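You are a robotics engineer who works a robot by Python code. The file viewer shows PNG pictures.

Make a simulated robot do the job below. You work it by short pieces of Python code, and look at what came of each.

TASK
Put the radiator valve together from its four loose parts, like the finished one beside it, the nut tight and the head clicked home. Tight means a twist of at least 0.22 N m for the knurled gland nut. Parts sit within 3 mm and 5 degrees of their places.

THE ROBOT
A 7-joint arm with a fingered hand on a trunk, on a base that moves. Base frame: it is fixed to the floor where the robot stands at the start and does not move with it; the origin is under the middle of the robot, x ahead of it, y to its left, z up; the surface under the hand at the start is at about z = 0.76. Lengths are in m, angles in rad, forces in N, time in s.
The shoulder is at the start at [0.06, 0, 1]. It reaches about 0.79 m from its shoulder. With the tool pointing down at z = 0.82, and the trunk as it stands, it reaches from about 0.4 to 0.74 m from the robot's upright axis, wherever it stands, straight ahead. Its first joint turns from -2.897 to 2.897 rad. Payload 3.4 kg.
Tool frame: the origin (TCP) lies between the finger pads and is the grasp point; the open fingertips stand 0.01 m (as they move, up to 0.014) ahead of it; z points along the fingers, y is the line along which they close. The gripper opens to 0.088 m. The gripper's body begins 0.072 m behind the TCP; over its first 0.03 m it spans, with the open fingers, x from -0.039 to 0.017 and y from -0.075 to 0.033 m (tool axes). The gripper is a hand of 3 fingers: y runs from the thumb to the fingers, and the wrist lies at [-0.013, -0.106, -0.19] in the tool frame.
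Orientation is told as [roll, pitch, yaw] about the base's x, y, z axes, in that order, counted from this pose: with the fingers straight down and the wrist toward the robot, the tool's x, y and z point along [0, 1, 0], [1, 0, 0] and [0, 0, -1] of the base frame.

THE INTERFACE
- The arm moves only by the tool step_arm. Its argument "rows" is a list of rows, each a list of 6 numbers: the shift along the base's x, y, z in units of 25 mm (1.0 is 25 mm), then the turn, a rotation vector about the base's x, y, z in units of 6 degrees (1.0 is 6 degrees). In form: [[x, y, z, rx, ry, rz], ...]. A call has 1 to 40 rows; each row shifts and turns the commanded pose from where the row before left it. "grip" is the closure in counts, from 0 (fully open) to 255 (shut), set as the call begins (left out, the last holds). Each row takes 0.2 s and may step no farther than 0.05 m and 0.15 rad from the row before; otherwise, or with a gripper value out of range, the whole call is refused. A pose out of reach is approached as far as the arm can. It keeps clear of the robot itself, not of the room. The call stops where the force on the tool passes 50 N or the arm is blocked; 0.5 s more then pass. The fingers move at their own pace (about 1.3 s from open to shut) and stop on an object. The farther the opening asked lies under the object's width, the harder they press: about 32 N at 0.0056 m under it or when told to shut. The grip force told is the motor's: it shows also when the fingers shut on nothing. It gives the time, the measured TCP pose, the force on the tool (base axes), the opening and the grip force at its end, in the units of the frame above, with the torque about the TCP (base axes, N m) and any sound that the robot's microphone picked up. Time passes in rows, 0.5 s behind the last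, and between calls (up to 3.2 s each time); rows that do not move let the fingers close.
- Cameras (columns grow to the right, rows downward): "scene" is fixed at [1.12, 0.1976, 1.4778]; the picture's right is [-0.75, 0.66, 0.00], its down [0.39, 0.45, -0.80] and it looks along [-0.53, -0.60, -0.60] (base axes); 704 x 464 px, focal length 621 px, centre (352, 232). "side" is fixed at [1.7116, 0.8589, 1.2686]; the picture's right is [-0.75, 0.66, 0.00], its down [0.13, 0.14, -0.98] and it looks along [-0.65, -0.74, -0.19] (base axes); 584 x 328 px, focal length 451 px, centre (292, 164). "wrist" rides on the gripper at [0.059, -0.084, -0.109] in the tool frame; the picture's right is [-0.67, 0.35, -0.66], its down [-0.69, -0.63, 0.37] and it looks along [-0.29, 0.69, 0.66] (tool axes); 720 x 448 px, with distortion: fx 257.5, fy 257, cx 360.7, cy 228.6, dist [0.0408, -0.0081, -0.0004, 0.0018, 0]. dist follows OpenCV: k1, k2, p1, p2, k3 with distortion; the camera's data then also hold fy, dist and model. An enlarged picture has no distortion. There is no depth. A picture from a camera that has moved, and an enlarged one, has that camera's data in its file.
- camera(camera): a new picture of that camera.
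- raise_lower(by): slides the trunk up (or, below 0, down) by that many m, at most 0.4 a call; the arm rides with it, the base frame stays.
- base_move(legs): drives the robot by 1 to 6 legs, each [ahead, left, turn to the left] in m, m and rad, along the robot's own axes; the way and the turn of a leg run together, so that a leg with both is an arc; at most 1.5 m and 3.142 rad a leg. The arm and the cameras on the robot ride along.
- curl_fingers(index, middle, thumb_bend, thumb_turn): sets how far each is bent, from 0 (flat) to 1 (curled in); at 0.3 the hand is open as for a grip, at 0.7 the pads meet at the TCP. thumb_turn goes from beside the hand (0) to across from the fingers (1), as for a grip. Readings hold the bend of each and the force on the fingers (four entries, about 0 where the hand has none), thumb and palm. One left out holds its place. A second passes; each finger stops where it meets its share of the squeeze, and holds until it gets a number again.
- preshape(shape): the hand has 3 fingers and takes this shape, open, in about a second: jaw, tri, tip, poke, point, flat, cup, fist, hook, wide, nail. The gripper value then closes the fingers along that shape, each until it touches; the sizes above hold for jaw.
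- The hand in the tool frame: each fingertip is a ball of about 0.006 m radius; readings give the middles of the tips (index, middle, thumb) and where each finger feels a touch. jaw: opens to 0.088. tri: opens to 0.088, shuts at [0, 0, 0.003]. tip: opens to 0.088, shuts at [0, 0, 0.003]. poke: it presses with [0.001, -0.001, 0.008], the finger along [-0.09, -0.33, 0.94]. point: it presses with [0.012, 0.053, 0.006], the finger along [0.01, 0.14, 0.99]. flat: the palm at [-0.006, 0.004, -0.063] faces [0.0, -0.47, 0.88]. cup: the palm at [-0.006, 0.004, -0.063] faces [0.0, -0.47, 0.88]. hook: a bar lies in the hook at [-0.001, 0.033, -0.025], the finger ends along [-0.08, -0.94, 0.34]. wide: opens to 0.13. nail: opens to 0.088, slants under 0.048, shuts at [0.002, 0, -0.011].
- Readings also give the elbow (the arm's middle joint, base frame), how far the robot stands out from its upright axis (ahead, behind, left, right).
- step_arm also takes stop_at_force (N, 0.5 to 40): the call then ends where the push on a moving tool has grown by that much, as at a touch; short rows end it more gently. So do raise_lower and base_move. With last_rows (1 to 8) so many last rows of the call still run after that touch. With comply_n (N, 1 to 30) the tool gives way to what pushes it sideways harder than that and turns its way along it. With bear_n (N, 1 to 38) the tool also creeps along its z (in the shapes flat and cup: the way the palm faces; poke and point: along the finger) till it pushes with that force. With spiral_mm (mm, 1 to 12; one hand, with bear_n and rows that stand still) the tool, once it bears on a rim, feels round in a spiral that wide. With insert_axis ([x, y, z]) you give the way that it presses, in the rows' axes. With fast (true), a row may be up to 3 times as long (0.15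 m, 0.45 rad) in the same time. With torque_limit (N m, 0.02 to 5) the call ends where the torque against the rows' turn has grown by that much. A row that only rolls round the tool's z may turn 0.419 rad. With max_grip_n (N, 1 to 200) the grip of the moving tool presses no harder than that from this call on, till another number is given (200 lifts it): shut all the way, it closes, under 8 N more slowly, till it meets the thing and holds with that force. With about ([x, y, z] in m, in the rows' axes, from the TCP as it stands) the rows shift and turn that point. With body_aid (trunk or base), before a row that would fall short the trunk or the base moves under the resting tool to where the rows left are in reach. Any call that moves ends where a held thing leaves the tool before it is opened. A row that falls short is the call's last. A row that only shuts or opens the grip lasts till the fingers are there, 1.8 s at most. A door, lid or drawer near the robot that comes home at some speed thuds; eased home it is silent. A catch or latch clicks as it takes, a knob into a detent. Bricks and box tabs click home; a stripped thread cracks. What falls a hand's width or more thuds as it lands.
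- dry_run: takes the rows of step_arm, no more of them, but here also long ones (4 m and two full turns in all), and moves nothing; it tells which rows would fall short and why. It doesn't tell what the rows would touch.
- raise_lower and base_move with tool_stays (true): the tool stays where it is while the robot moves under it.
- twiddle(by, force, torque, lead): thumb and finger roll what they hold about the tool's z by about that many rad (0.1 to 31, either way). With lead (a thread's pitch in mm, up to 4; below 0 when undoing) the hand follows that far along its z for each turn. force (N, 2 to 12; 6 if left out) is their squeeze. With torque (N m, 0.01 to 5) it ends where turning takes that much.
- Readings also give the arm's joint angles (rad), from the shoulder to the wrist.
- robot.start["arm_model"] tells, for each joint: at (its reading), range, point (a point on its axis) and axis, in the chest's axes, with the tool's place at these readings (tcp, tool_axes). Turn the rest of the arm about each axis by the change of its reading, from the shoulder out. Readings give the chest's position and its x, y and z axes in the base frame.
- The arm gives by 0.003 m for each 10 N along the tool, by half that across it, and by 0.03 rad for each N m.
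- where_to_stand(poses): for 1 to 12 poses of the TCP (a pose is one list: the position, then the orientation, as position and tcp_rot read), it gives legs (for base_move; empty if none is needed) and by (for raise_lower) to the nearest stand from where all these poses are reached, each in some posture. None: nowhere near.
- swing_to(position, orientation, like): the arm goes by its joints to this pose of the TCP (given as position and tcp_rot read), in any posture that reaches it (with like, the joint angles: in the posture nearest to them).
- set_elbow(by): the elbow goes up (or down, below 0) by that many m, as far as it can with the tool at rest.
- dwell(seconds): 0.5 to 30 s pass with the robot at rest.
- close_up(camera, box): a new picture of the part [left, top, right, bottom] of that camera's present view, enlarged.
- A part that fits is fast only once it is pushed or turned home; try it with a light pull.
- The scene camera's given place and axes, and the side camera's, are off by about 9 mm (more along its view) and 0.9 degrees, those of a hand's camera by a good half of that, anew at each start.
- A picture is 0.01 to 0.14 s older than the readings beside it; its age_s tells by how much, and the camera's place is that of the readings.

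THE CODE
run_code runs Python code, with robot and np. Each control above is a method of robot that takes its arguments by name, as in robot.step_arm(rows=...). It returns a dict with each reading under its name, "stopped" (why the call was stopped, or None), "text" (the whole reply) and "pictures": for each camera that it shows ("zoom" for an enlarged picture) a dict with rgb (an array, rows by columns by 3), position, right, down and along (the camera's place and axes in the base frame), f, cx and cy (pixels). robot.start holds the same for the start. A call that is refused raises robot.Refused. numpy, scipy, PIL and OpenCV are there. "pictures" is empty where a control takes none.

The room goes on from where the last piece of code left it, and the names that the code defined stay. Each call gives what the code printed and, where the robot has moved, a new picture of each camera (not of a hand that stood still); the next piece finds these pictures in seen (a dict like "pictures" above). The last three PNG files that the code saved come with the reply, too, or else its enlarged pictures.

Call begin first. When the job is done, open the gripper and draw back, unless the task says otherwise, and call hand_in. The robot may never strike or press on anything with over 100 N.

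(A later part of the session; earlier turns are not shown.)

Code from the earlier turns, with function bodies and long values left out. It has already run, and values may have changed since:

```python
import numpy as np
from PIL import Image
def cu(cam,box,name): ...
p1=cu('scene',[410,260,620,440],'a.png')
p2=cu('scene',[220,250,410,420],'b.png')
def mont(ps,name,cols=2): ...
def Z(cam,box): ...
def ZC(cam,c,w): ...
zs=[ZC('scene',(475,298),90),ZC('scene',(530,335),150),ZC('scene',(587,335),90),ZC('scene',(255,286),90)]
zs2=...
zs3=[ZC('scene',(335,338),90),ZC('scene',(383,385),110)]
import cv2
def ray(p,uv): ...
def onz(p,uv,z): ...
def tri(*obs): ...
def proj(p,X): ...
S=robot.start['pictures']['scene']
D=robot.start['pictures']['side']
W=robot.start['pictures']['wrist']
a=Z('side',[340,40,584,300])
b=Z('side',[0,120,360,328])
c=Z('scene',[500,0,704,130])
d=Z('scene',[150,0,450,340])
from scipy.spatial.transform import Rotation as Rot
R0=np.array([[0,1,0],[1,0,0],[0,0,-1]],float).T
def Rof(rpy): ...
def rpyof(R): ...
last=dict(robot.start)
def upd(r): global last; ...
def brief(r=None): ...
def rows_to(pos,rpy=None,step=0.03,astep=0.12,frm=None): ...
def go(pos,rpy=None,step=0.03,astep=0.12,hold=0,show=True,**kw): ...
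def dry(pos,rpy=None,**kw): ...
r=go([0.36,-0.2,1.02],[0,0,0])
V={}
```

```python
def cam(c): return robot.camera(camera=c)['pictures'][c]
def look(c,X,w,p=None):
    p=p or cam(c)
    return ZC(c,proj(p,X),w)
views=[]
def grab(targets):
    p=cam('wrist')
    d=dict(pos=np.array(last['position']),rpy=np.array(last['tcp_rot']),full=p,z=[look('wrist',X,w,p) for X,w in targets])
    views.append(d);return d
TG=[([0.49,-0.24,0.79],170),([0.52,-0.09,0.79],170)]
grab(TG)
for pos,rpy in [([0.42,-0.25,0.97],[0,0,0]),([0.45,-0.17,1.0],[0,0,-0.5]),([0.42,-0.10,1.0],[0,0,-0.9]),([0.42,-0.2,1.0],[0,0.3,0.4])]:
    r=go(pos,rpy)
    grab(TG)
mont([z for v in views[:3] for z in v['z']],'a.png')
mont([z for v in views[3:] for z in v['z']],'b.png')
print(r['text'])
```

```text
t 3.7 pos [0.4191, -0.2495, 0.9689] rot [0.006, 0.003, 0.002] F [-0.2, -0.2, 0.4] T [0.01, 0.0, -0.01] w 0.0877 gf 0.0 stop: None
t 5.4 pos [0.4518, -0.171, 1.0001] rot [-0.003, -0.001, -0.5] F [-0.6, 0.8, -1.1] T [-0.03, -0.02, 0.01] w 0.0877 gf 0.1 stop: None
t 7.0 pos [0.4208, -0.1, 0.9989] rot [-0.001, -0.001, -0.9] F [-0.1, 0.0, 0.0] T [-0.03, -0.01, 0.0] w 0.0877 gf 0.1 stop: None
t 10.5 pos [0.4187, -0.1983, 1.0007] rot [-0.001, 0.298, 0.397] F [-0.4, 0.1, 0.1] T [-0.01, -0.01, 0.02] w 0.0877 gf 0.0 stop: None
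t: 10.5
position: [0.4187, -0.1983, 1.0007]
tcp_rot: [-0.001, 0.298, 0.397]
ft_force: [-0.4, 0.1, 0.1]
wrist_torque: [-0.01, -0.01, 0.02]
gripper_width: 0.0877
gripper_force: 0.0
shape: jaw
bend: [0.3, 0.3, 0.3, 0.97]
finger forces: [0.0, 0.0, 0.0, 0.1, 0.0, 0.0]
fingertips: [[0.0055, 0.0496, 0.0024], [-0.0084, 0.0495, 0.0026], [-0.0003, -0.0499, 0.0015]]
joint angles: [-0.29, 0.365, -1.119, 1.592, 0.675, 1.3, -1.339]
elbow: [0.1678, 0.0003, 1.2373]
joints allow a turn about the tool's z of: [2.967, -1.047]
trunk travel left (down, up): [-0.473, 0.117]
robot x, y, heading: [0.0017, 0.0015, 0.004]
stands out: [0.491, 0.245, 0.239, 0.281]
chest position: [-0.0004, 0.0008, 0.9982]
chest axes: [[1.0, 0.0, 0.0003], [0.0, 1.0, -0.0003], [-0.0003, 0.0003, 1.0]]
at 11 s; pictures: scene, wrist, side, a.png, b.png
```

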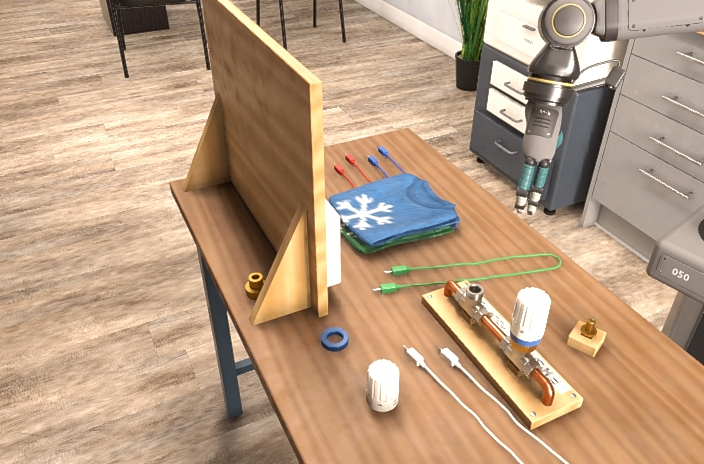

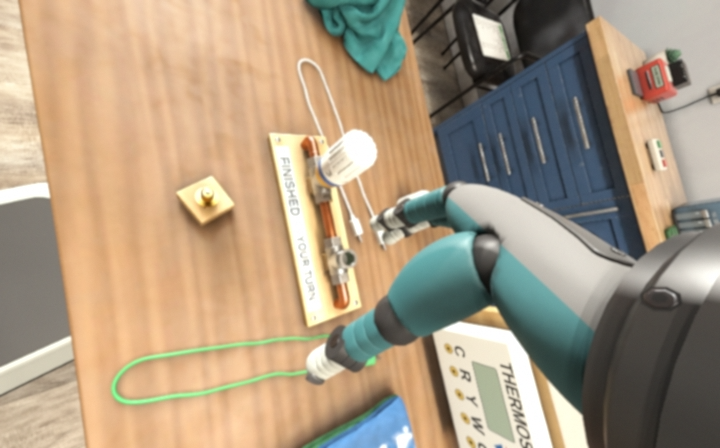

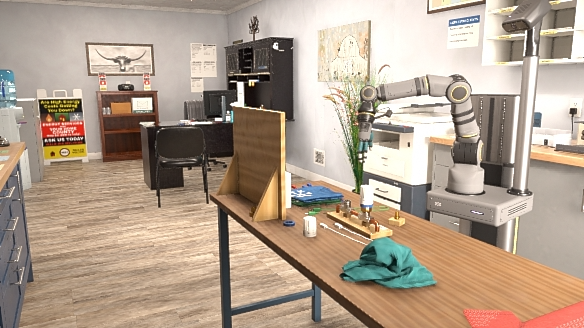

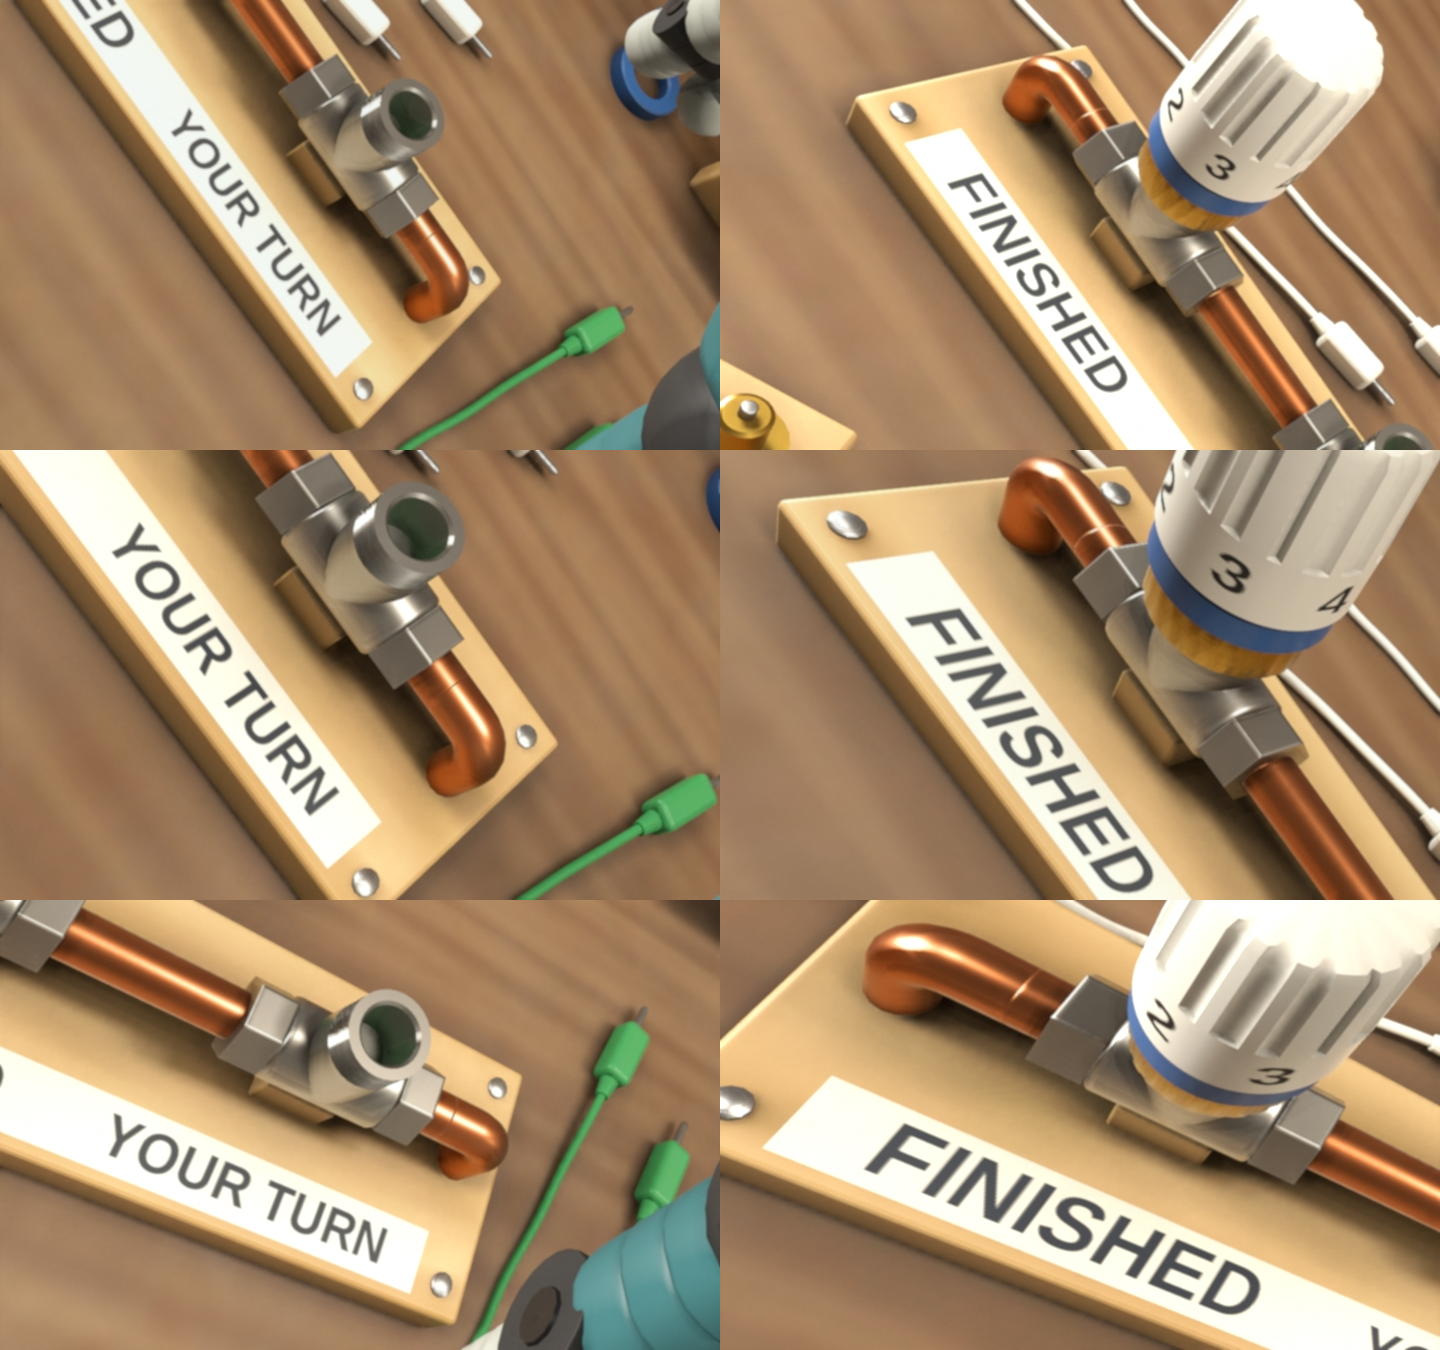

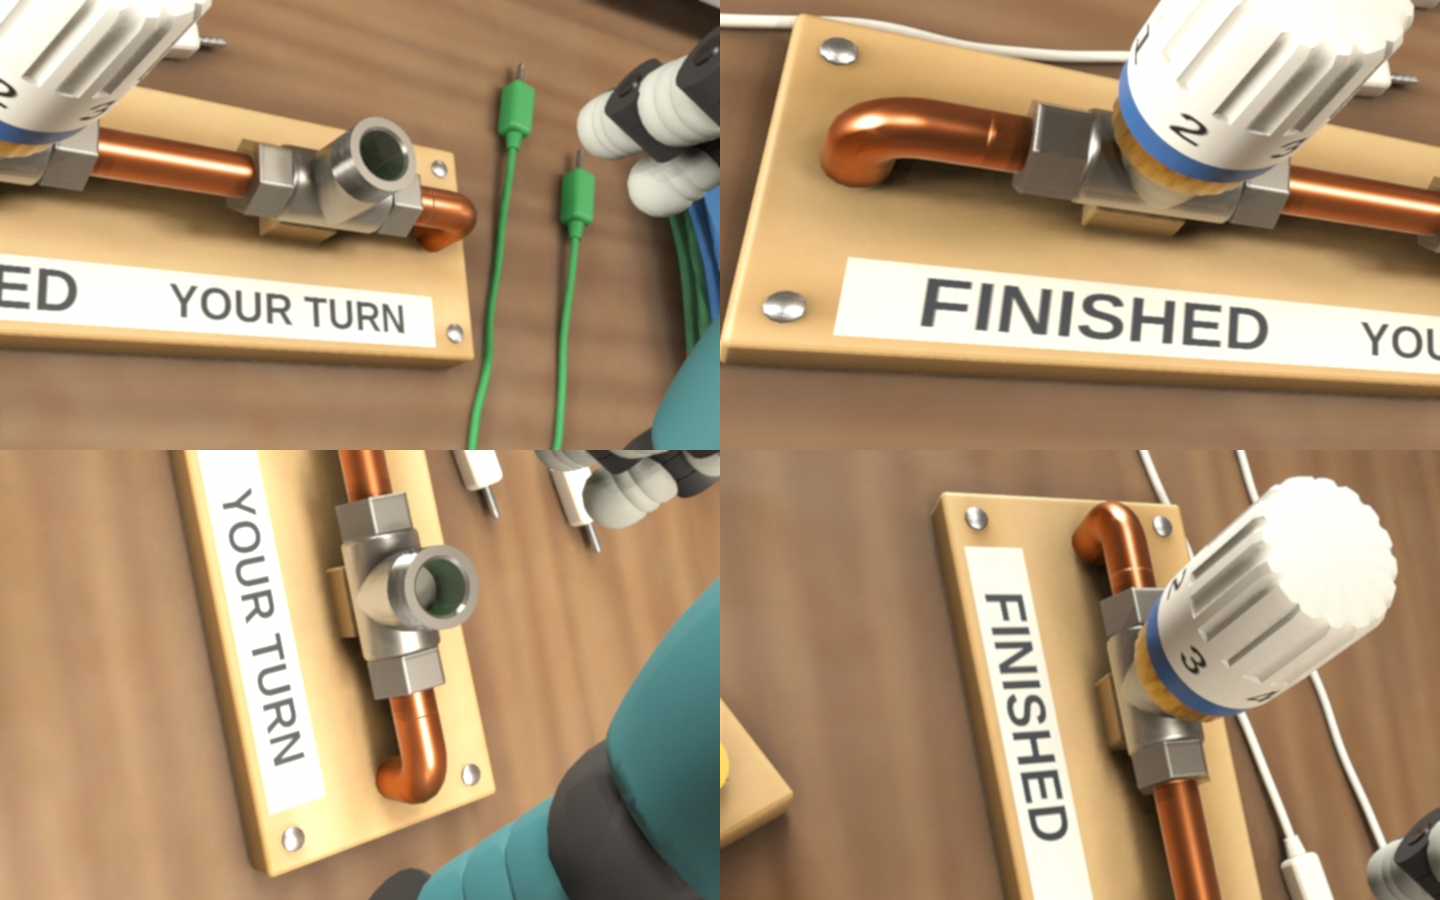

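```python
from scipy.optimize import least_squares
print(views[0]['z'][0]['rgb'].shape,{a:b for a,b in views[0]['z'][0].items() if a!='rgb'})
obs=[]  # (kind, viewidx, pic, name, uv)
def add(kind,vi,p,off,**f):
    for n,uv in f.items(): obs.append((kind,vi,p,n,np.array(uv,float)-off))
v=views
add('w',0,v[0]['z'][0],(0,0),sA=(363,388),sB=(477,275),L1=(339,377),L2=(372,343),B=(409,116),G1=(631,310),W1=(398,58),W2=(490,56))
add('w',0,v[0]['z'][1],(720,0),sC=(902,112),L3=(905,141),L4=(962,128),W1=(1392,402),pin=(749,407))
add('w',1,v[1]['z'][0],(0,450),sA=(365,882),sB=(526,736),L1=(328,868),L2=(381,823),B=(418,529),W1=(436,470),W2=(555,471))
add('w',1,v[1]['z'][1],(720,450),sC=(847,525),sD=(1115,493),L3=(847,563),L4=(933,551))
add('w',2,v[2]['z'][0],(0,900),sA=(441,1284),sB=(497,1087),L1=(411,1294),L2=(429,1232),B=(388,1034),G1=(644,1008),G2=(684,1124))
add('w',2,v[2]['z'][1],(720,900),sC=(735,1103),L3=(763,1147),L4=(832,1076))
add('w',3,v[3]['z'][0],(0,0),sA=(455,333),sB=(439,169),L1=(436,348),L2=(433,297),B=(383,153),G1=(521,65),W1=(225,42))
add('w',3,v[3]['z'][1],(720,0),sC=(784,306),sD=(838,51),L3=(834,334),L4=(849,258),W1=(1417,79))
add('w',4,v[4]['z'][0],(0,450),sA=(292,839),sB=(470,774),L1=(271,815),L2=(326,796),B=(443,586),W1=(496,516),W2=(598,551))
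add('w',4,v[4]['z'][1],(720,450),sC=(976,518),sD=(1162,526),L3=(965,546),L4=(1022,548))
add('s',-1,p1,(0,0),sB=(133,94),sA=(224,62),sC=(503,349),sD=(399,397),B=(249,74),pin=(552,151),W1=(153,221),W2=(65,221),L3=(496,333),L4=(470,345))
add('s',-1,p2,(0,0),G1=(510,109),G2=(541,60),W2=(594,262))
add('s',-1,zs[0],(0,0),B=(353,162),sA=(276,124))
add('s',-1,zs[2],(0,464),pin=(394,566))
add('d',-1,zs2[0],(0,0),B=(306,92),sB=(135,211))
add('d',-1,zs2[2],(0,328),pin=(292,435),sC=(208,627))
add('d',-1,zs2[5],(584,656),sB=(1069,691),W2=(957,802),W1=(1099,801),G1=(829,701),G2=(876,666))
CAL={'w':np.zeros(6),'s':np.zeros(6),'d':np.zeros(6)}
def corr(p,c,extra=None):
    M=np.array([p['right'],p['down'],p['along']]).T
    U,_,Vt=np.linalg.svd(M);M=U@Vt
    q=dict(p); pos=p['position']+M@c[:3]; M=M@Rot.from_rotvec(c[3:]).as_matrix()
    if extra is not None:
        pos=pos+extra[:3]; M=Rot.from_rotvec(extra[3:]).as_matrix()@M
    q['position']=pos;q['right'],q['down'],q['along']=M.T
    return q
def BA(verbose=True):
    global PT,EX
    names=sorted({o[3] for o in obs}); nv=max(o[1] for o in obs)+1
    X0=[tri(*[(o[2],o[4]) for o in obs if o[3]==n])[0] for n in names]
    def unpack(x): return {'w':x[:6],'s':x[6:12],'d':x[12:18]},x[18:18+6*nv].reshape(nv,6),x[18+6*nv:].reshape(-1,3)
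    def res(x,raw=False):
        C,E,X=unpack(x);out=[];cache={}
        for k,vi,p,n,uv in obs:
            if id(p) not in cache: cache[id(p)]=corr(p,C[k],E[vi] if vi>=0 else None)
            out.append((proj(cache[id(p)],X[names.index(n)])-uv)/1.2)
        if raw: return np.array(out)*1.2
        pr=[C['w']/np.r_[[.004]*3,[.007]*3],C['s']/np.r_[.007,.007,.012,[.012]*3],C['d']/np.r_[.007,.007,.012,[.012]*3],(E/np.r_[[.0005]*3,[.0015]*3]).ravel()]
        return np.concatenate(out+pr)
    s=least_squares(res,np.r_[np.zeros(18+6*nv),np.ravel(X0)],loss='soft_l1',f_scale=2,x_scale=0.001)
    C,EX,X=unpack(s.x);CAL.update(C);PT=dict(zip(names,X))
    rr=res(s.x,True);cov=np.linalg.inv(s.jac.T@s.jac);sd=np.sqrt(np.diag(cov))
    if verbose:
        print('rms',np.sqrt((rr**2).mean()));print(CAL,sd[:18]);print(EX)
        for i,n in enumerate(names): print(n,PT[n],sd[18+6*nv+3*i:][:3])
        for o,e in zip(obs,rr):
            if np.abs(e).max()>3: print('bad',o[0],o[1],o[3],e)
BA()
```

```text
(450, 720, 3) {'position': array([ 0.2779, -0.1425,  1.1291]), 'right': array([ 0.3479, -0.6695,  0.6563]), 'down': array([-0.6286, -0.6859, -0.3665]), 'along': array([ 0.6955, -0.285 , -0.6596]), 'f': 1097.8, 'cx': 587.4, 'cy': 66.6, 'age_s': 0.044}
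rms 0.723858055124542
{'w': array([-0.002 , -0.0042, -0.0086, -0.0057, -0.0015, -0.0014]), 's': array([ 0.0034,  0.0045,  0.006 ,  0.0056,  0.0001, -0.0077]), 'd': array([ 0.0004, -0.0056,  0.0031,  0.0089, -0.0032,  0.002 ])} [0.0017 0.0017 0.0026 0.0029 0.0033 0.0034 0.0038 0.0043 0.0047 0.0042
 0.0038 0.0043 0.0054 0.0059 0.0081 0.0035 0.0033 0.004 ]
[[ 0.0002 -0.0002  0.     -0.0008 -0.0005 -0.0004]
 [-0.0007 -0.0002  0.0002 -0.0003  0.0015 -0.0004]
 [ 0.0001  0.0002  0.0001  0.0012 -0.0008 -0.0004]
 [ 0.0002  0.0001  0.0002 -0.0004 -0.0001  0.0004]
 [ 0.0001  0.0001 -0.0007  0.0001 -0.0001  0.0008]]
B [ 0.5031 -0.2157  0.8401] [0.0008 0.0009 0.0031]
G1 [ 0.5655 -0.3762  0.7662] [0.0011 0.0014 0.0034]
G2 [ 0.5183 -0.3983  0.7665] [0.0011 0.0016 0.0035]
L1 [ 0.4422 -0.2642  0.7797] [0.0009 0.0011 0.0033]
L2 [ 0.4615 -0.2695  0.7789] [0.0009 0.0011 0.0033]
L3 [ 0.504  -0.0303  0.779 ] [0.001  0.0012 0.0031]
L4 [ 0.5231 -0.0355  0.7791] [0.001  0.0012 0.0031]
W1 [ 0.5776 -0.2162  0.7668] [0.0009 0.001  0.0032]
W2 [ 0.6169 -0.2506  0.7663] [0.001  0.0011 0.0033]
pin [ 0.3935 -0.0748  0.8132] [0.0011 0.0011 0.0031]
sA [ 0.4458 -0.2756  0.7783] [0.0009 0.0011 0.0033]
sB [ 0.514  -0.2933  0.7785] [0.0009 0.0011 0.0033]
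sC [ 0.5122 -0.0221  0.7792] [0.001  0.0012 0.0031]
sD [ 0.5805 -0.0398  0.7788] [0.0011 0.0012 0.0031]
bad w 2 sC [-3.8844 -0.1338]
at 11 s; pictures: none, as the robot has not moved
```

```python
def K(p):
    pos=np.array(p['position'])
    if np.linalg.norm(pos-S['position'])<1e-3: return corr(p,CAL['s'])
    if np.linalg.norm(pos-D['position'])<1e-3: return corr(p,CAL['d'])
    return corr(p,CAL['w'])
def T(*o): return tri(*[(K(p),uv) for p,uv in o])
print('pin top',T((zs[2],(394,566-464)),(zs2[2],(292,435-328))))
print('nut top',T((zs[3],(1060-704,625-464)),(zs2[3],(818-584,464-328))))
print('ring top',T((zs3[0],(351,222)),(zs2[4],(284,822-656))))
print('head top',T((zs3[1],(1057-704,138)),(zs2[5],(873-584,742-656))))
print('fin head top',T((zs[1],(1073-704,55)),(zs2[1],(874-584,40)),(views[4]['z'][1],(1330-720,548-450))))
print('gusset tip',T((p2,(181,206)),(zs2[3],(810-584,610-328))))
print('board front corner',T((p2,(387,177)),(zs2[3],(1128-584,586-328))))
print('board back corner',T((p2,(364,183)),(zs2[3],(1090-584,592-328))))
print('gusset/board',T((p2,(343,156)),(zs2[3],(1055-584,573-328))))
print('stand top near',T((S,(318,84)),(D,(283,112))))
for n,uv in dict(gus=(181,206),gus_in=(171,190),front=(387,177),back=(364,183),gb=(343,156)).items(): print(n,onz(K(p2),uv,0.7615))
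for n,uv in dict(far=(186,191),farb=(231,181),tcorner=(170,182),tcorner2=(408,128),e1=(300,462),e2=(702,362)).items():
    print(n,onz(K(S),uv,0.7615))
def circ(p,C,r,n=72):
    a=np.linspace(0,2*np.pi,n)
    return np.array([proj(p,np.array(C)+r*np.array([np.cos(t),np.sin(t),0])) for t in a])
def ov(p,circles,k=True,col=(0,255,0)):
    q=K(p) if k else p; im=np.ascontiguousarray(p['rgb']).copy()
    for C,r in circles:
        pts=circ(q,C,r)
        for u in pts[::2]: cv2.circle(im,(int(round(u[0]*8-4)),int(round(u[1]*8-4))),6,col,-1,cv2.LINE_AA,3)
    return im
def fitcirc(ob,x0,fixz=None):
    # ob: list of (pic,[uv,...]) edge points of one horizontal circle
    def res(x):
        z=x[2] if fixz is None else fixz
        return np.array([np.linalg.norm(onz(K(p),uv,z)[:2]-x[:2])-x[3] for p,L in ob for uv in L]+[0 if fixz is None else x[2]-fixz])*1000
    s=least_squares(res,x0,x_scale=0.001);return s.x,np.round(s.fun,2)
print('body outer',fitcirc([(zs[0],[(286,162),(421,166),(353,119),(353,208)])],[.503,-.2157,.84,.01],0.840))
print('body inner',fitcirc([(zs[0],[(303,162),(404,165),(353,131),(353,196)])],[.503,-.2157,.84,.01],0.840))
print('nut top outer',fitcirc([(zs[3],[(1005-704,625-464),(1116-704,625-464),(1060-704,591-464),(1060-704,659-464)])],[.72,-.51,.79,.01],0.793))
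print('nut top inner',fitcirc([(zs[3],[(1027-704,625-464),(1092-704,625-464),(1060-704,605-464),(1060-704,647-464)])],[.72,-.51,.79,.01],0.793))
```

```text
pin top (array([ 0.3935, -0.0748,  0.8133]), [0.0, 0.0])
nut top (array([ 0.7145, -0.5057,  0.7937]), [0.0003, 0.0003])
ring top (array([ 0.686 , -0.3317,  0.7688]), [0.0005, 0.0005])
head top (array([ 0.7067, -0.2023,  0.8191]), [0.0007, 0.0007])
fin head top (array([ 0.5336, -0.1024,  0.9198]), [0.0008, 0.0005, 0.001])
gusset tip (array([ 0.7648, -0.4443,  0.759 ]), [0.0006, 0.0006])
board front corner (array([ 0.658 , -0.3833,  0.7604]), [0.0007, 0.0007])
board back corner (array([ 0.6714, -0.3895,  0.7593]), [0.0002, 0.0002])
gusset/board (array([ 0.6669, -0.4159,  0.7598]), [0.0001, 0.0001])
stand top near (array([ 0.6689, -0.381 ,  1.1631]), [0.0008, 0.0008])
gus [ 0.7665 -0.4425  0.7615]
gus_in [ 0.7636 -0.4575  0.7615]
front [ 0.6593 -0.3829  0.7615]
back [ 0.6729 -0.3878  0.7615]
gb [ 0.6681 -0.4144  0.7615]
far [ 0.6508 -0.8695  0.7615]
farb [ 0.5566 -0.8426  0.7615]
tcorner [ 0.6593 -0.9243  0.7615]
tcorner2 [ 0.083  -0.7733  0.7615]
e1 [ 0.8568 -0.1962  0.7615]
e2 [0.294  0.0633 0.7615]
body outer (array([ 0.503 , -0.2158,  0.84  ,  0.0132]), array([-0.06, -0.06,  0.06,  0.06,  0.  ]))
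body inner (array([ 0.503 , -0.2157,  0.84  ,  0.0098]), array([ 0.07,  0.07, -0.07, -0.07,  0.  ]))
nut top outer (array([ 0.7142, -0.5067,  0.793 ,  0.0116]), array([ 0.29,  0.29, -0.29, -0.29,  0.  ]))
nut top inner (array([ 0.7146, -0.5065,  0.793 ,  0.007 ]), array([-0.01, -0.01,  0.01,  0.01,  0.  ]))
at 11 s; pictures: none, as the robot has not moved
```

```python
TH=np.radians(-14.7)
Uv=np.array([np.cos(TH),np.sin(TH)]);Vv=np.array([-np.sin(TH),np.cos(TH)])
def uv(X): return np.array([X[:2]@Uv,X[:2]@Vv,X[2]]) if len(X)==3 else np.array([X@Uv,X@Vv])
def xy(u,v,z=None):
    p=u*Uv+v*Vv
    return p if z is None else np.r_[p,z]
for n,px in dict(copier1=(550,215),copier2=(472,160),pot=(468,91),ch1=(127,77),ch2=(208,69),ch3=(285,52),ch4=(345,42),grey=(585,226),leg=(235,418)).items():
    print(n,uv(onz(K(S),px,0)))
for n,px in dict(blue=(32,282),blue2=(10,325),ch1=(159,207),ch2=(208,203),leg2=(317,321),desk=(153,189),cooler=(42,181)).items():
    print(n,uv(onz(K(D),px,0)))
for n,px in dict(bluetop=(25,143),bluetop2=(0,185)).items(): print(n,uv(onz(K(D),px,0.9)))
w4=K(views[4]['full'])
for n,px in dict(blue=(434,128),blue2=(447,182),chair=(431,117)).items(): print('w',n,uv(onz(w4,px,0)))
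w0=K(W)
for n,px in dict(blueR=(485,372),leg=(238,434),basecorner=(118,312)).items(): print('w0',n,uv(onz(w0,px,0)))
print(robot.where_to_stand(poses=[[0.7145,-0.506,0.785,0,0,TH-np.pi/2]])['text'])
print(robot.where_to_stand(poses=[[0.7145,-0.506,0.785,0,0,TH+np.pi]])['text'])
print(robot.where_to_stand(poses=[[0.3935,-0.0748,0.80,0,0,0],[0.503,-0.2157,0.86,0,0,0]])['text'])
```

```text
copier1 [-0.6638 -1.0712  0.    ]
copier2 [-0.6381 -1.5958  0.    ]
pot [-1.0879 -2.2769  0.    ]
ch1 [ 0.6614 -3.3357  0.    ]
ch2 [ 0.1852 -3.252   0.    ]
ch3 [-0.3553 -3.3252  0.    ]
ch4 [-0.7985 -3.3298  0.    ]
grey [-0.7398 -0.9472  0.    ]
leg [ 0.8293 -0.6638  0.    ]
blue [ 1.7278 -1.9221  0.    ]
blue2 [ 1.8    -1.3763  0.    ]
ch1 [ 0.6689 -3.3508  0.    ]
ch2 [ 0.1763 -3.2723  0.    ]
leg2 [ 0.3231 -0.6779  0.    ]
desk [ 0.5875 -4.1866  0.    ]
cooler [ 1.7981 -5.2983  0.    ]
bluetop [ 1.6815 -1.9323  0.9   ]
bluetop2 [ 1.6768 -0.6563  0.9   ]
w blue [1.8903 0.6131 0.    ]
w blue2 [1.8961 0.2232 0.    ]
w chair [1.8849 0.6924 0.    ]
w0 blueR [ 1.7196 -1.9537  0.    ]
w0 leg [ 0.3073 -0.6796  0.    ]
w0 basecorner [ 0.2705 -0.1028  0.    ]
legs: [[0.3, -0.15, 0.0]]
by: 0.1
legs: [[1.125, -0.3, 0.0]]
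by: 0.0
legs: []
by: 0.0
at 11 s; pictures: scene, wrist, side
```

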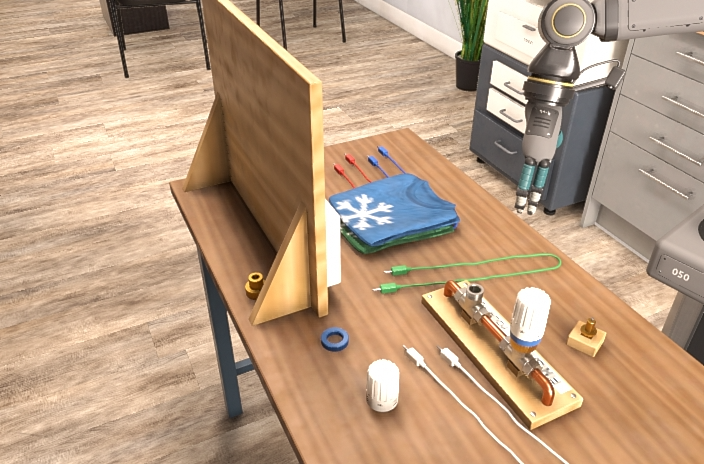

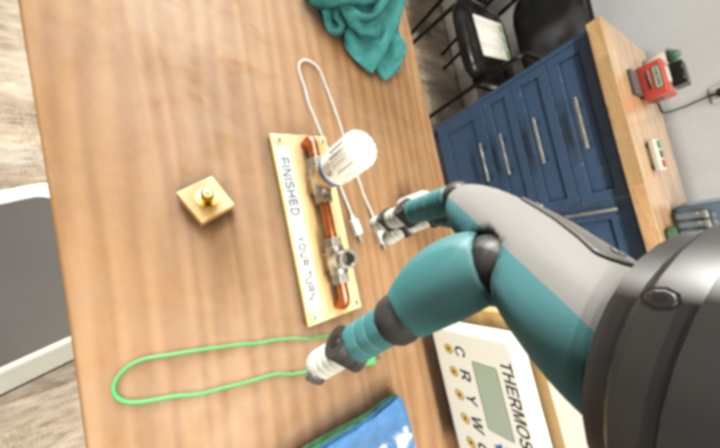

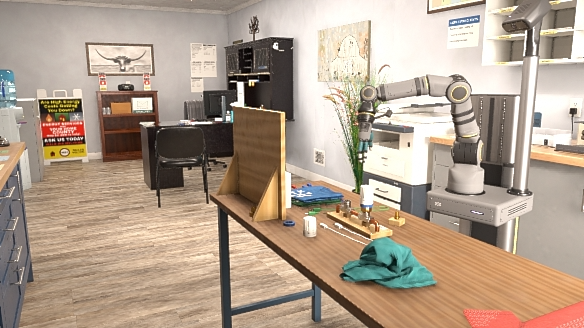

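```python
r=go([0.385,-0.10,0.90],[0,0,0]) if False else None
dry([0.38,-0.11,0.96],[0,0,0])
r=go([0.38,-0.11,0.96],[0,0,0])
r=go([0.385,-0.09,0.87],[0,0,0])
print(r['text'])
pi_w=look('wrist',[0.3935,-0.0748,0.79],120)
pi_s=look('scene',[0.3935,-0.0748,0.79],70)
pi_d=look('side',[0.3935,-0.0748,0.79],40)
mont([pi_w,pi_s,pi_d],'a.png')
print(pi_w['f'],pi_s['f'],pi_d['f'])
```

```text
every row is in reach
fingertips at the last pose, as now bent (base frame): [[0.428, -0.105, 0.958], [0.429, -0.119, 0.957], [0.329, -0.11, 0.96]]
t 12.7 pos [0.379, -0.1095, 0.9597] rot [0.001, 0.005, 0.001] F [-0.3, -0.4, 0.2] T [-0.01, 0.05, 0.05] w 0.0877 gf 0.0 stop: None
t 13.9 pos [0.3853, -0.0897, 0.8693] rot [0.001, -0.003, 0.002] F [-0.1, -0.2, 0.0] T [0.01, -0.02, 0.0] w 0.0877 gf 0.1 stop: None
t: 13.9
position: [0.3853, -0.0897, 0.8693]
tcp_rot: [0.001, -0.003, 0.002]
ft_force: [-0.1, -0.2, 0.0]
wrist_torque: [0.01, -0.02, 0.0]
gripper_width: 0.0877
gripper_force: 0.1
shape: jaw
bend: [0.3, 0.3, 0.3, 0.97]
finger forces: [0.1, 0.0, 0.0, 0.1, 0.0, 0.1]
fingertips: [[0.0055, 0.0496, 0.0024], [-0.0084, 0.0495, 0.0026], [-0.0003, -0.0499, 0.0015]]
joint angles: [-0.737, -0.272, -1.127, 2.499, 0.148, 0.168, -0.592]
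elbow: [0.0398, -0.061, 1.2548]
joints allow a turn about the tool's z of: [0.0, -3.665]
trunk travel left (down, up): [-0.473, 0.117]
robot x, y, heading: [0.0017, 0.0015, 0.004]
stands out: [0.45, 0.245, 0.239, 0.237]
chest position: [-0.0007, 0.0008, 0.9982]
chest axes: [[1.0, 0.0, 0.0006], [0.0, 1.0, -0.0003], [-0.0006, 0.0003, 1.0]]
1554.9 6232.4 6568.5
at 14 s; pictures: scene, wrist, side, a.png
```

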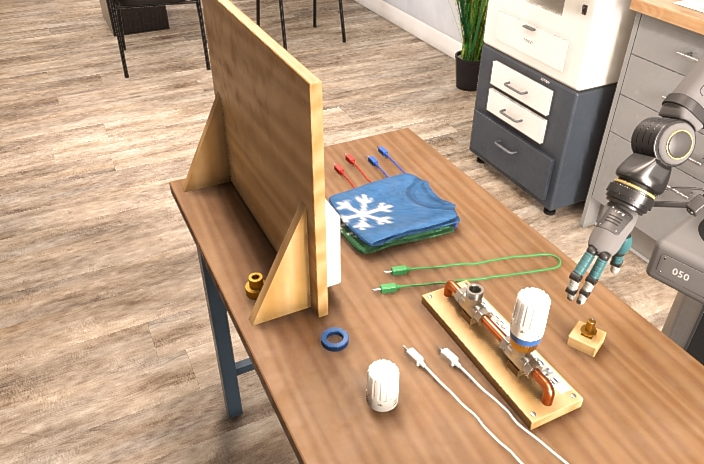

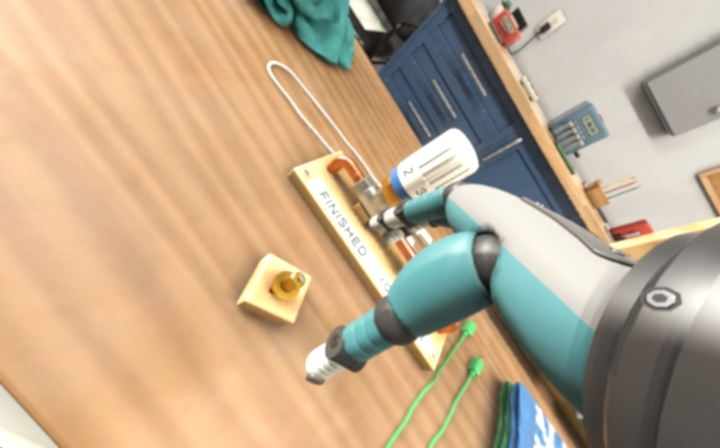

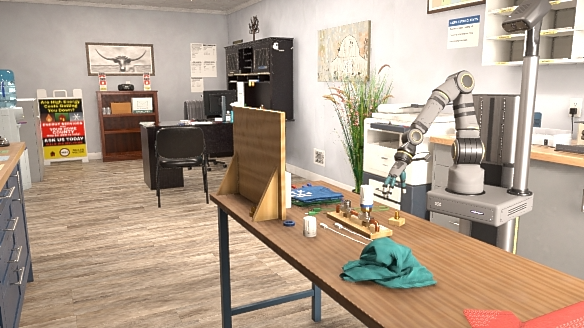

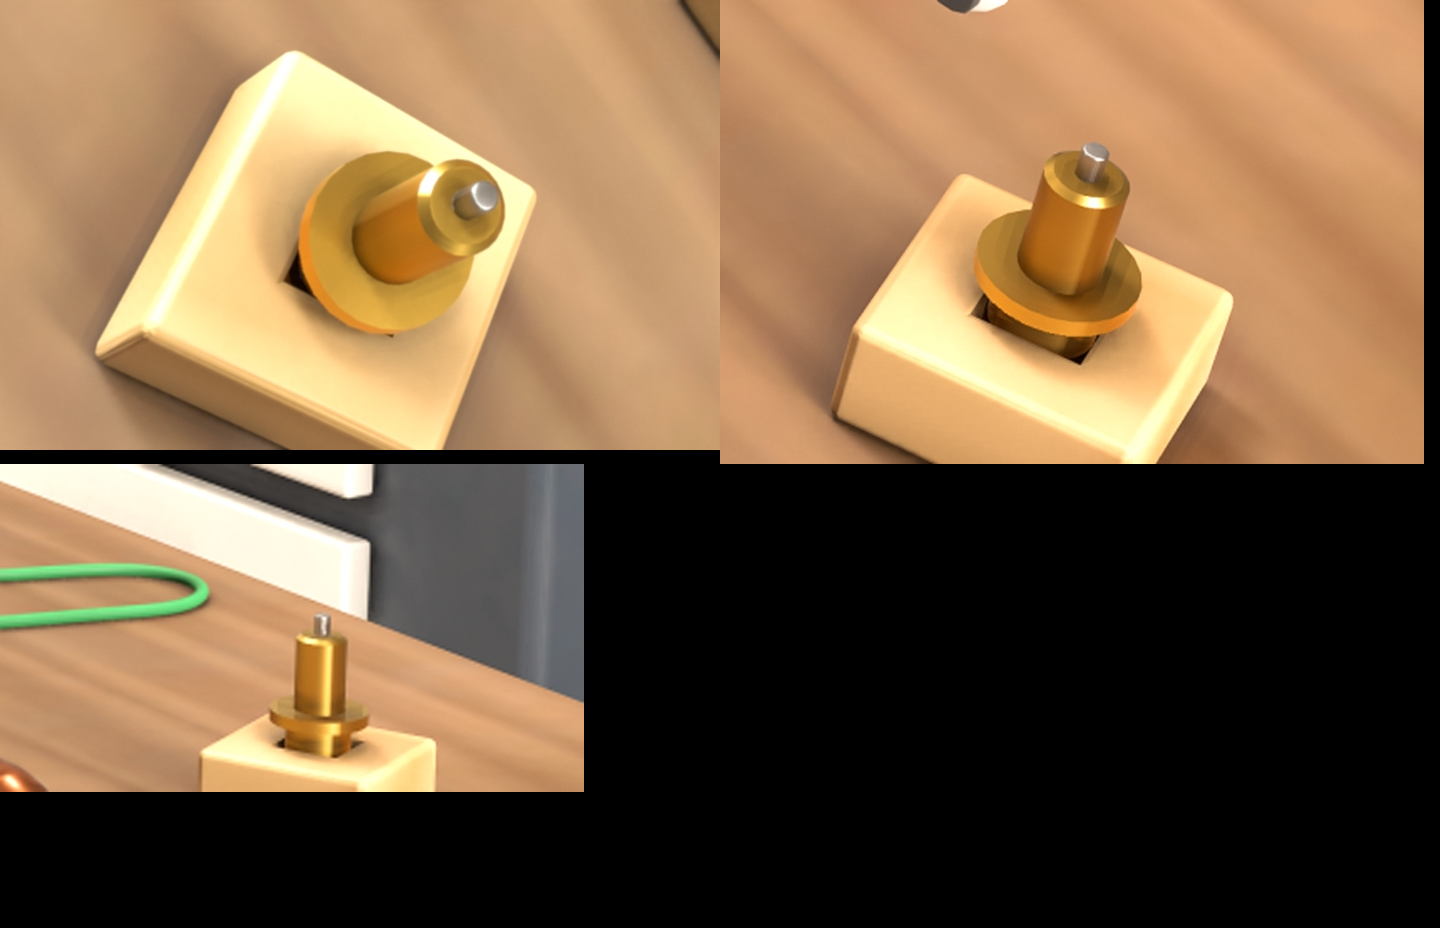

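```python
views.append(dict(pos=np.array(last['position']),rpy=np.array(last['tcp_rot']),z=[pi_w]))
add('w',5,pi_w,(0,0),pin=(484,195))
add('s',-1,pi_s,(720,0),pin=(1096,149))
add('d',-1,pi_d,(0,464),pin=(322,616))
print('pin',T((pi_w,(484,195)),(pi_s,(1096-720,149)),(pi_d,(322,616-464))))
print('stemtop',T((pi_w,(465,206)),(pi_s,(1087-720,176)),(pi_d,(321,636-464))))
print('flange top',T((pi_w,(391,241)),(pi_s,(1059-720,264)),(pi_d,(319,708-464))))
print('block corner',T((pi_s,(858-720,330)),(pi_d,(202,755-464))))
print('flange',fitcirc([(pi_s,[(976-720,258),(1141-720,277),(1060-720,322)]),(pi_w,[(311,240),(385,151),(390,331),(473,260)])],[.3935,-.0748,.788,.012]))
print('stem',fitcirc([(pi_s,[(1043-720,175),(1130-720,187),(1087-720,208)]),(pi_w,[(417,208),(458,159),(461,257),(504,208)])],[.3935,-.0748,.808,.006]))
r=upd(robot.preshape(shape='tip'));print(r['text'])
f_w=look('wrist',last['position'],240);f_s=look('scene',last['position'],110);f_d=look('side',last['position'],60)
def tips(r=None):
    r=r or last
    return np.array(r['position'])+np.array(r['fingertips'])@Rof(r['tcp_rot']).T
def mark(p,pts,rad=0.006):
    q=K(p);im=np.ascontiguousarray(p['rgb']).copy()
    for X in pts:
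        u=proj(q,X);rr=rad*q['f']/((X-q['position'])@q['along'])
        cv2.circle(im,(int(u[0]*8-4),int(u[1]*8-4)),int(rr*8),(255,0,0),1,cv2.LINE_AA,3)
    return im
mont([mark(p,tips()) for p in (f_w,f_s,f_d)],'a.png')
```

```text
pin (array([ 0.3931, -0.0751,  0.8136]), [0.0001, 0.0003, 0.0002])
stemtop (array([ 0.3932, -0.0752,  0.8083]), [0.0003, 0.0005, 0.0002])
flange top (array([ 0.3927, -0.0751,  0.7894]), [0.0002, 0.0004, 0.0005])
block corner (array([ 0.4186, -0.091 ,  0.7794]), [0.0, 0.0])
flange (array([ 0.3932, -0.0752,  0.789 ,  0.0122]), array([-0.32,  0.35,  0.42, -0.58, -0.18,  0.23,  0.07,  0.  ]))
stem (array([ 0.3932, -0.0752,  0.8074,  0.0063]), array([-0.25,  0.28,  0.34, -0.42, -0.21,  0.16,  0.11,  0.  ]))
t: 14.8
position: [0.386, -0.0898, 0.8692]
tcp_rot: [0.001, -0.005, 0.0]
ft_force: [0.6, 1.0, -0.6]
wrist_torque: [-0.02, -0.03, -0.01]
gripper_width: 0.086
gripper_force: 0.0
shape: tip
bend: [0.31, 0.9, 0.3, 0.97]
finger forces: [0.1, 0.1, 0.1, 0.1, 0.0, 0.0]
fingertips: [[0.0005, 0.0484, 0.0014], [-0.0075, -0.003, -0.0363], [-0.0003, -0.0499, 0.0015]]
joint angles: [-0.728, -0.274, -1.121, 2.503, 0.147, 0.166, -0.59]
elbow: [0.0411, -0.0633, 1.2551]
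trunk travel left (down, up): [-0.473, 0.117]
robot x, y, heading: [0.0017, 0.0015, 0.004]
stands out: [0.441, 0.245, 0.239, 0.237]
chest position: [-0.0007, 0.0008, 0.9982]
chest axes: [[1.0, 0.0, 0.0006], [0.0, 1.0, -0.0003], [-0.0006, 0.0003, 1.0]]
at 15 s; pictures: scene, wrist, side, a.png
```

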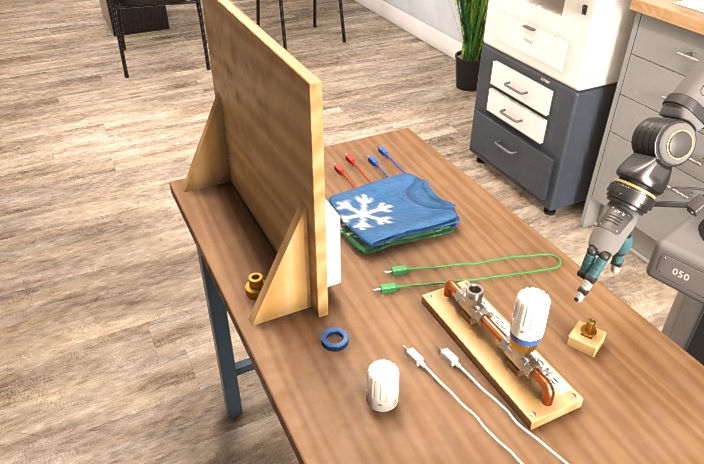

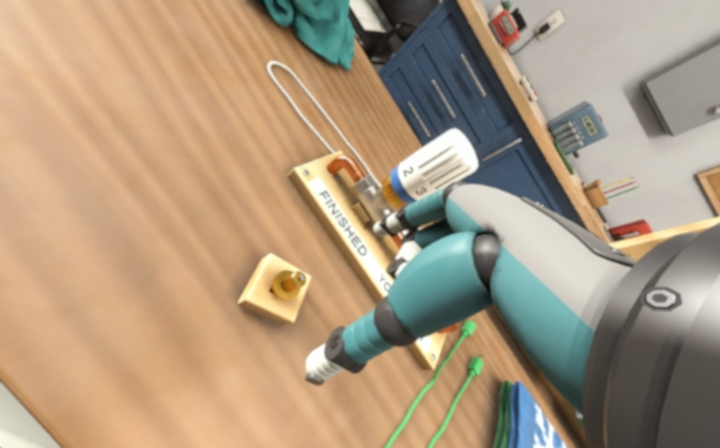

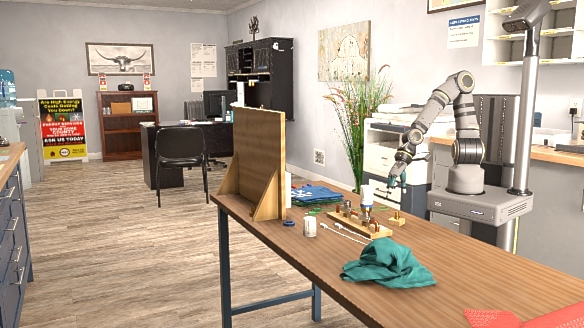

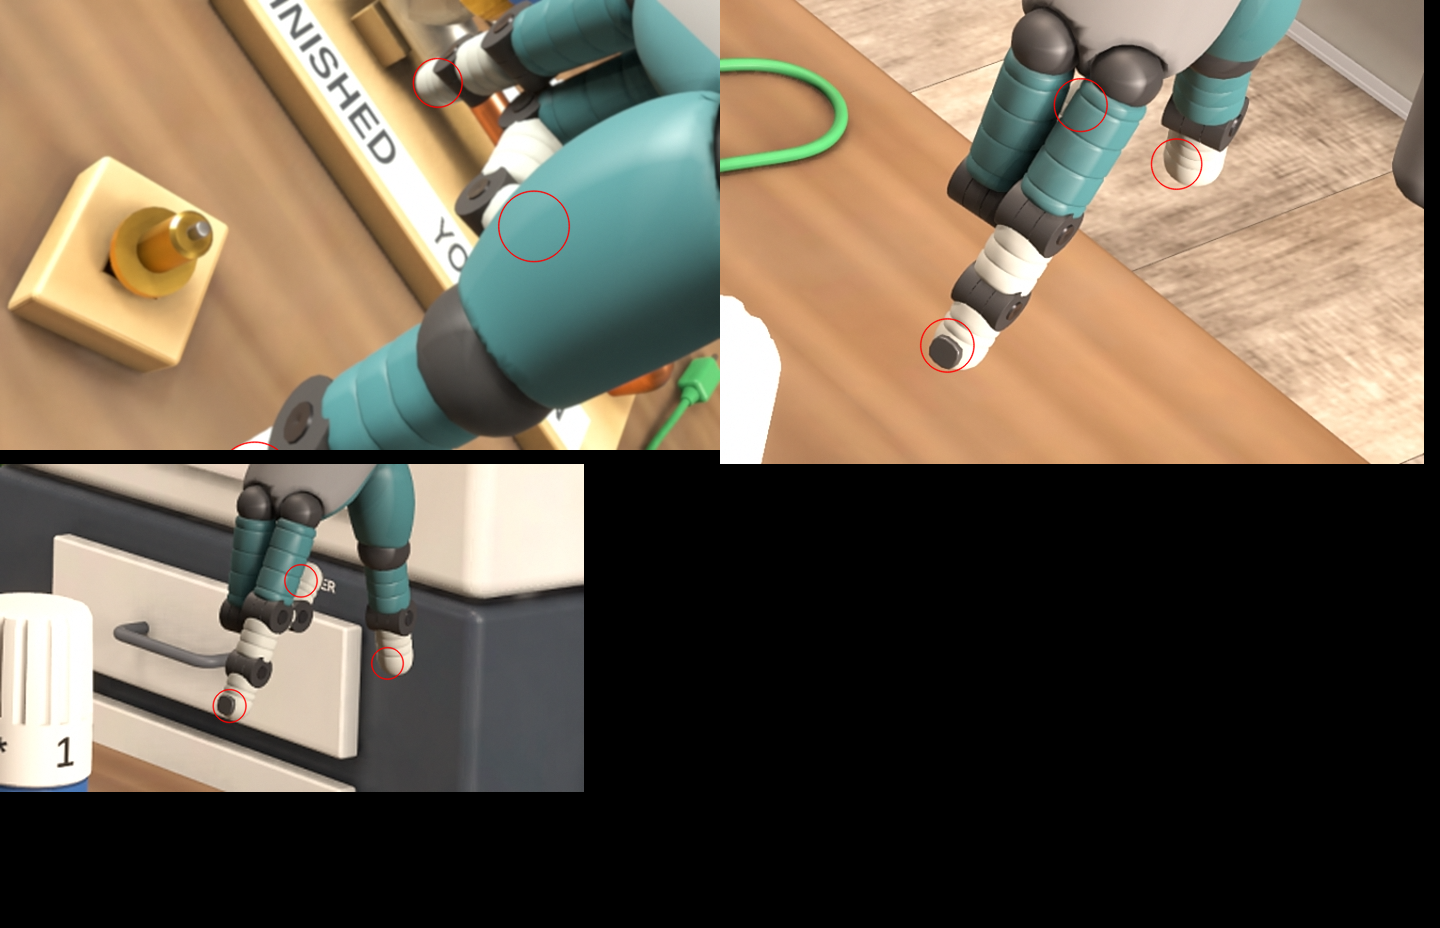

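```python
r=upd(robot.raise_lower(by=0.08,tool_stays=True));print(r['text'])
r=upd(robot.preshape(shape='tri'));print(r['fingertips'],r['gripper_width'])
for g in (120,170,215):
    r=upd(robot.step_arm(rows=[[0]*6]*3,grip=g));print(g,r['fingertips'],r['gripper_width'],r['position'])
f_w=look('wrist',last['position'],150);f_s=look('scene',last['position'],70);f_d=look('side',last['position'],50)
mont([mark(p,tips()) for p in (f_w,f_s,f_d)],'a.png')
```

```text
t: 16.5
position: [0.3842, -0.0896, 0.8696]
tcp_rot: [0.003, -0.005, 0.0]
ft_force: [0.8, 0.0, 0.2]
wrist_torque: [0.04, 0.0, 0.03]
gripper_width: 0.086
gripper_force: 0.0
shape: tip
bend: [0.31, 0.93, 0.3, 0.97]
finger forces: [0.0, 0.0, 0.0, 0.1, 0.0, 0.0]
fingertips: [[0.0005, 0.0484, 0.0014], [-0.007, -0.0037, -0.0397], [-0.0003, -0.0499, 0.0015]]
joint angles: [-1.623, -0.398, -2.059, 2.529, 0.082, -0.15, -0.658]
elbow: [0.0959, -0.1129, 1.3148]
trunk travel left (down, up): [-0.553, 0.037]
robot x, y, heading: [0.0017, 0.0015, 0.004]
stands out: [0.441, 0.245, 0.239, 0.237]
chest position: [-0.0006, 0.0002, 1.0783]
chest axes: [[1.0, 0.0, 0.0005], [0.0, 1.0, -0.0001], [-0.0005, 0.0001, 1.0]]
[[0.0075, 0.0498, 0.0015], [-0.0083, 0.0442, 0.0033], [-0.0003, -0.0499, 0.0015]] 0.0854
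120 [[0.0068, 0.0296, 0.0037], [-0.0073, 0.0298, 0.0031], [-0.0004, -0.0298, 0.0022]] 0.0451 [0.3842, -0.0891, 0.8691]
170 [[0.0066, 0.0204, 0.0032], [-0.0075, 0.0212, 0.0022], [-0.0001, -0.0206, 0.0022]] 0.0285 [0.3842, -0.0891, 0.8691]
215 [[0.0068, 0.0129, 0.0039], [-0.0063, 0.0133, 0.0033], [-0.0001, -0.0142, 0.0019]] 0.0126 [0.3842, -0.0891, 0.8691]
at 22 s; pictures: scene, wrist, side, a.png
```

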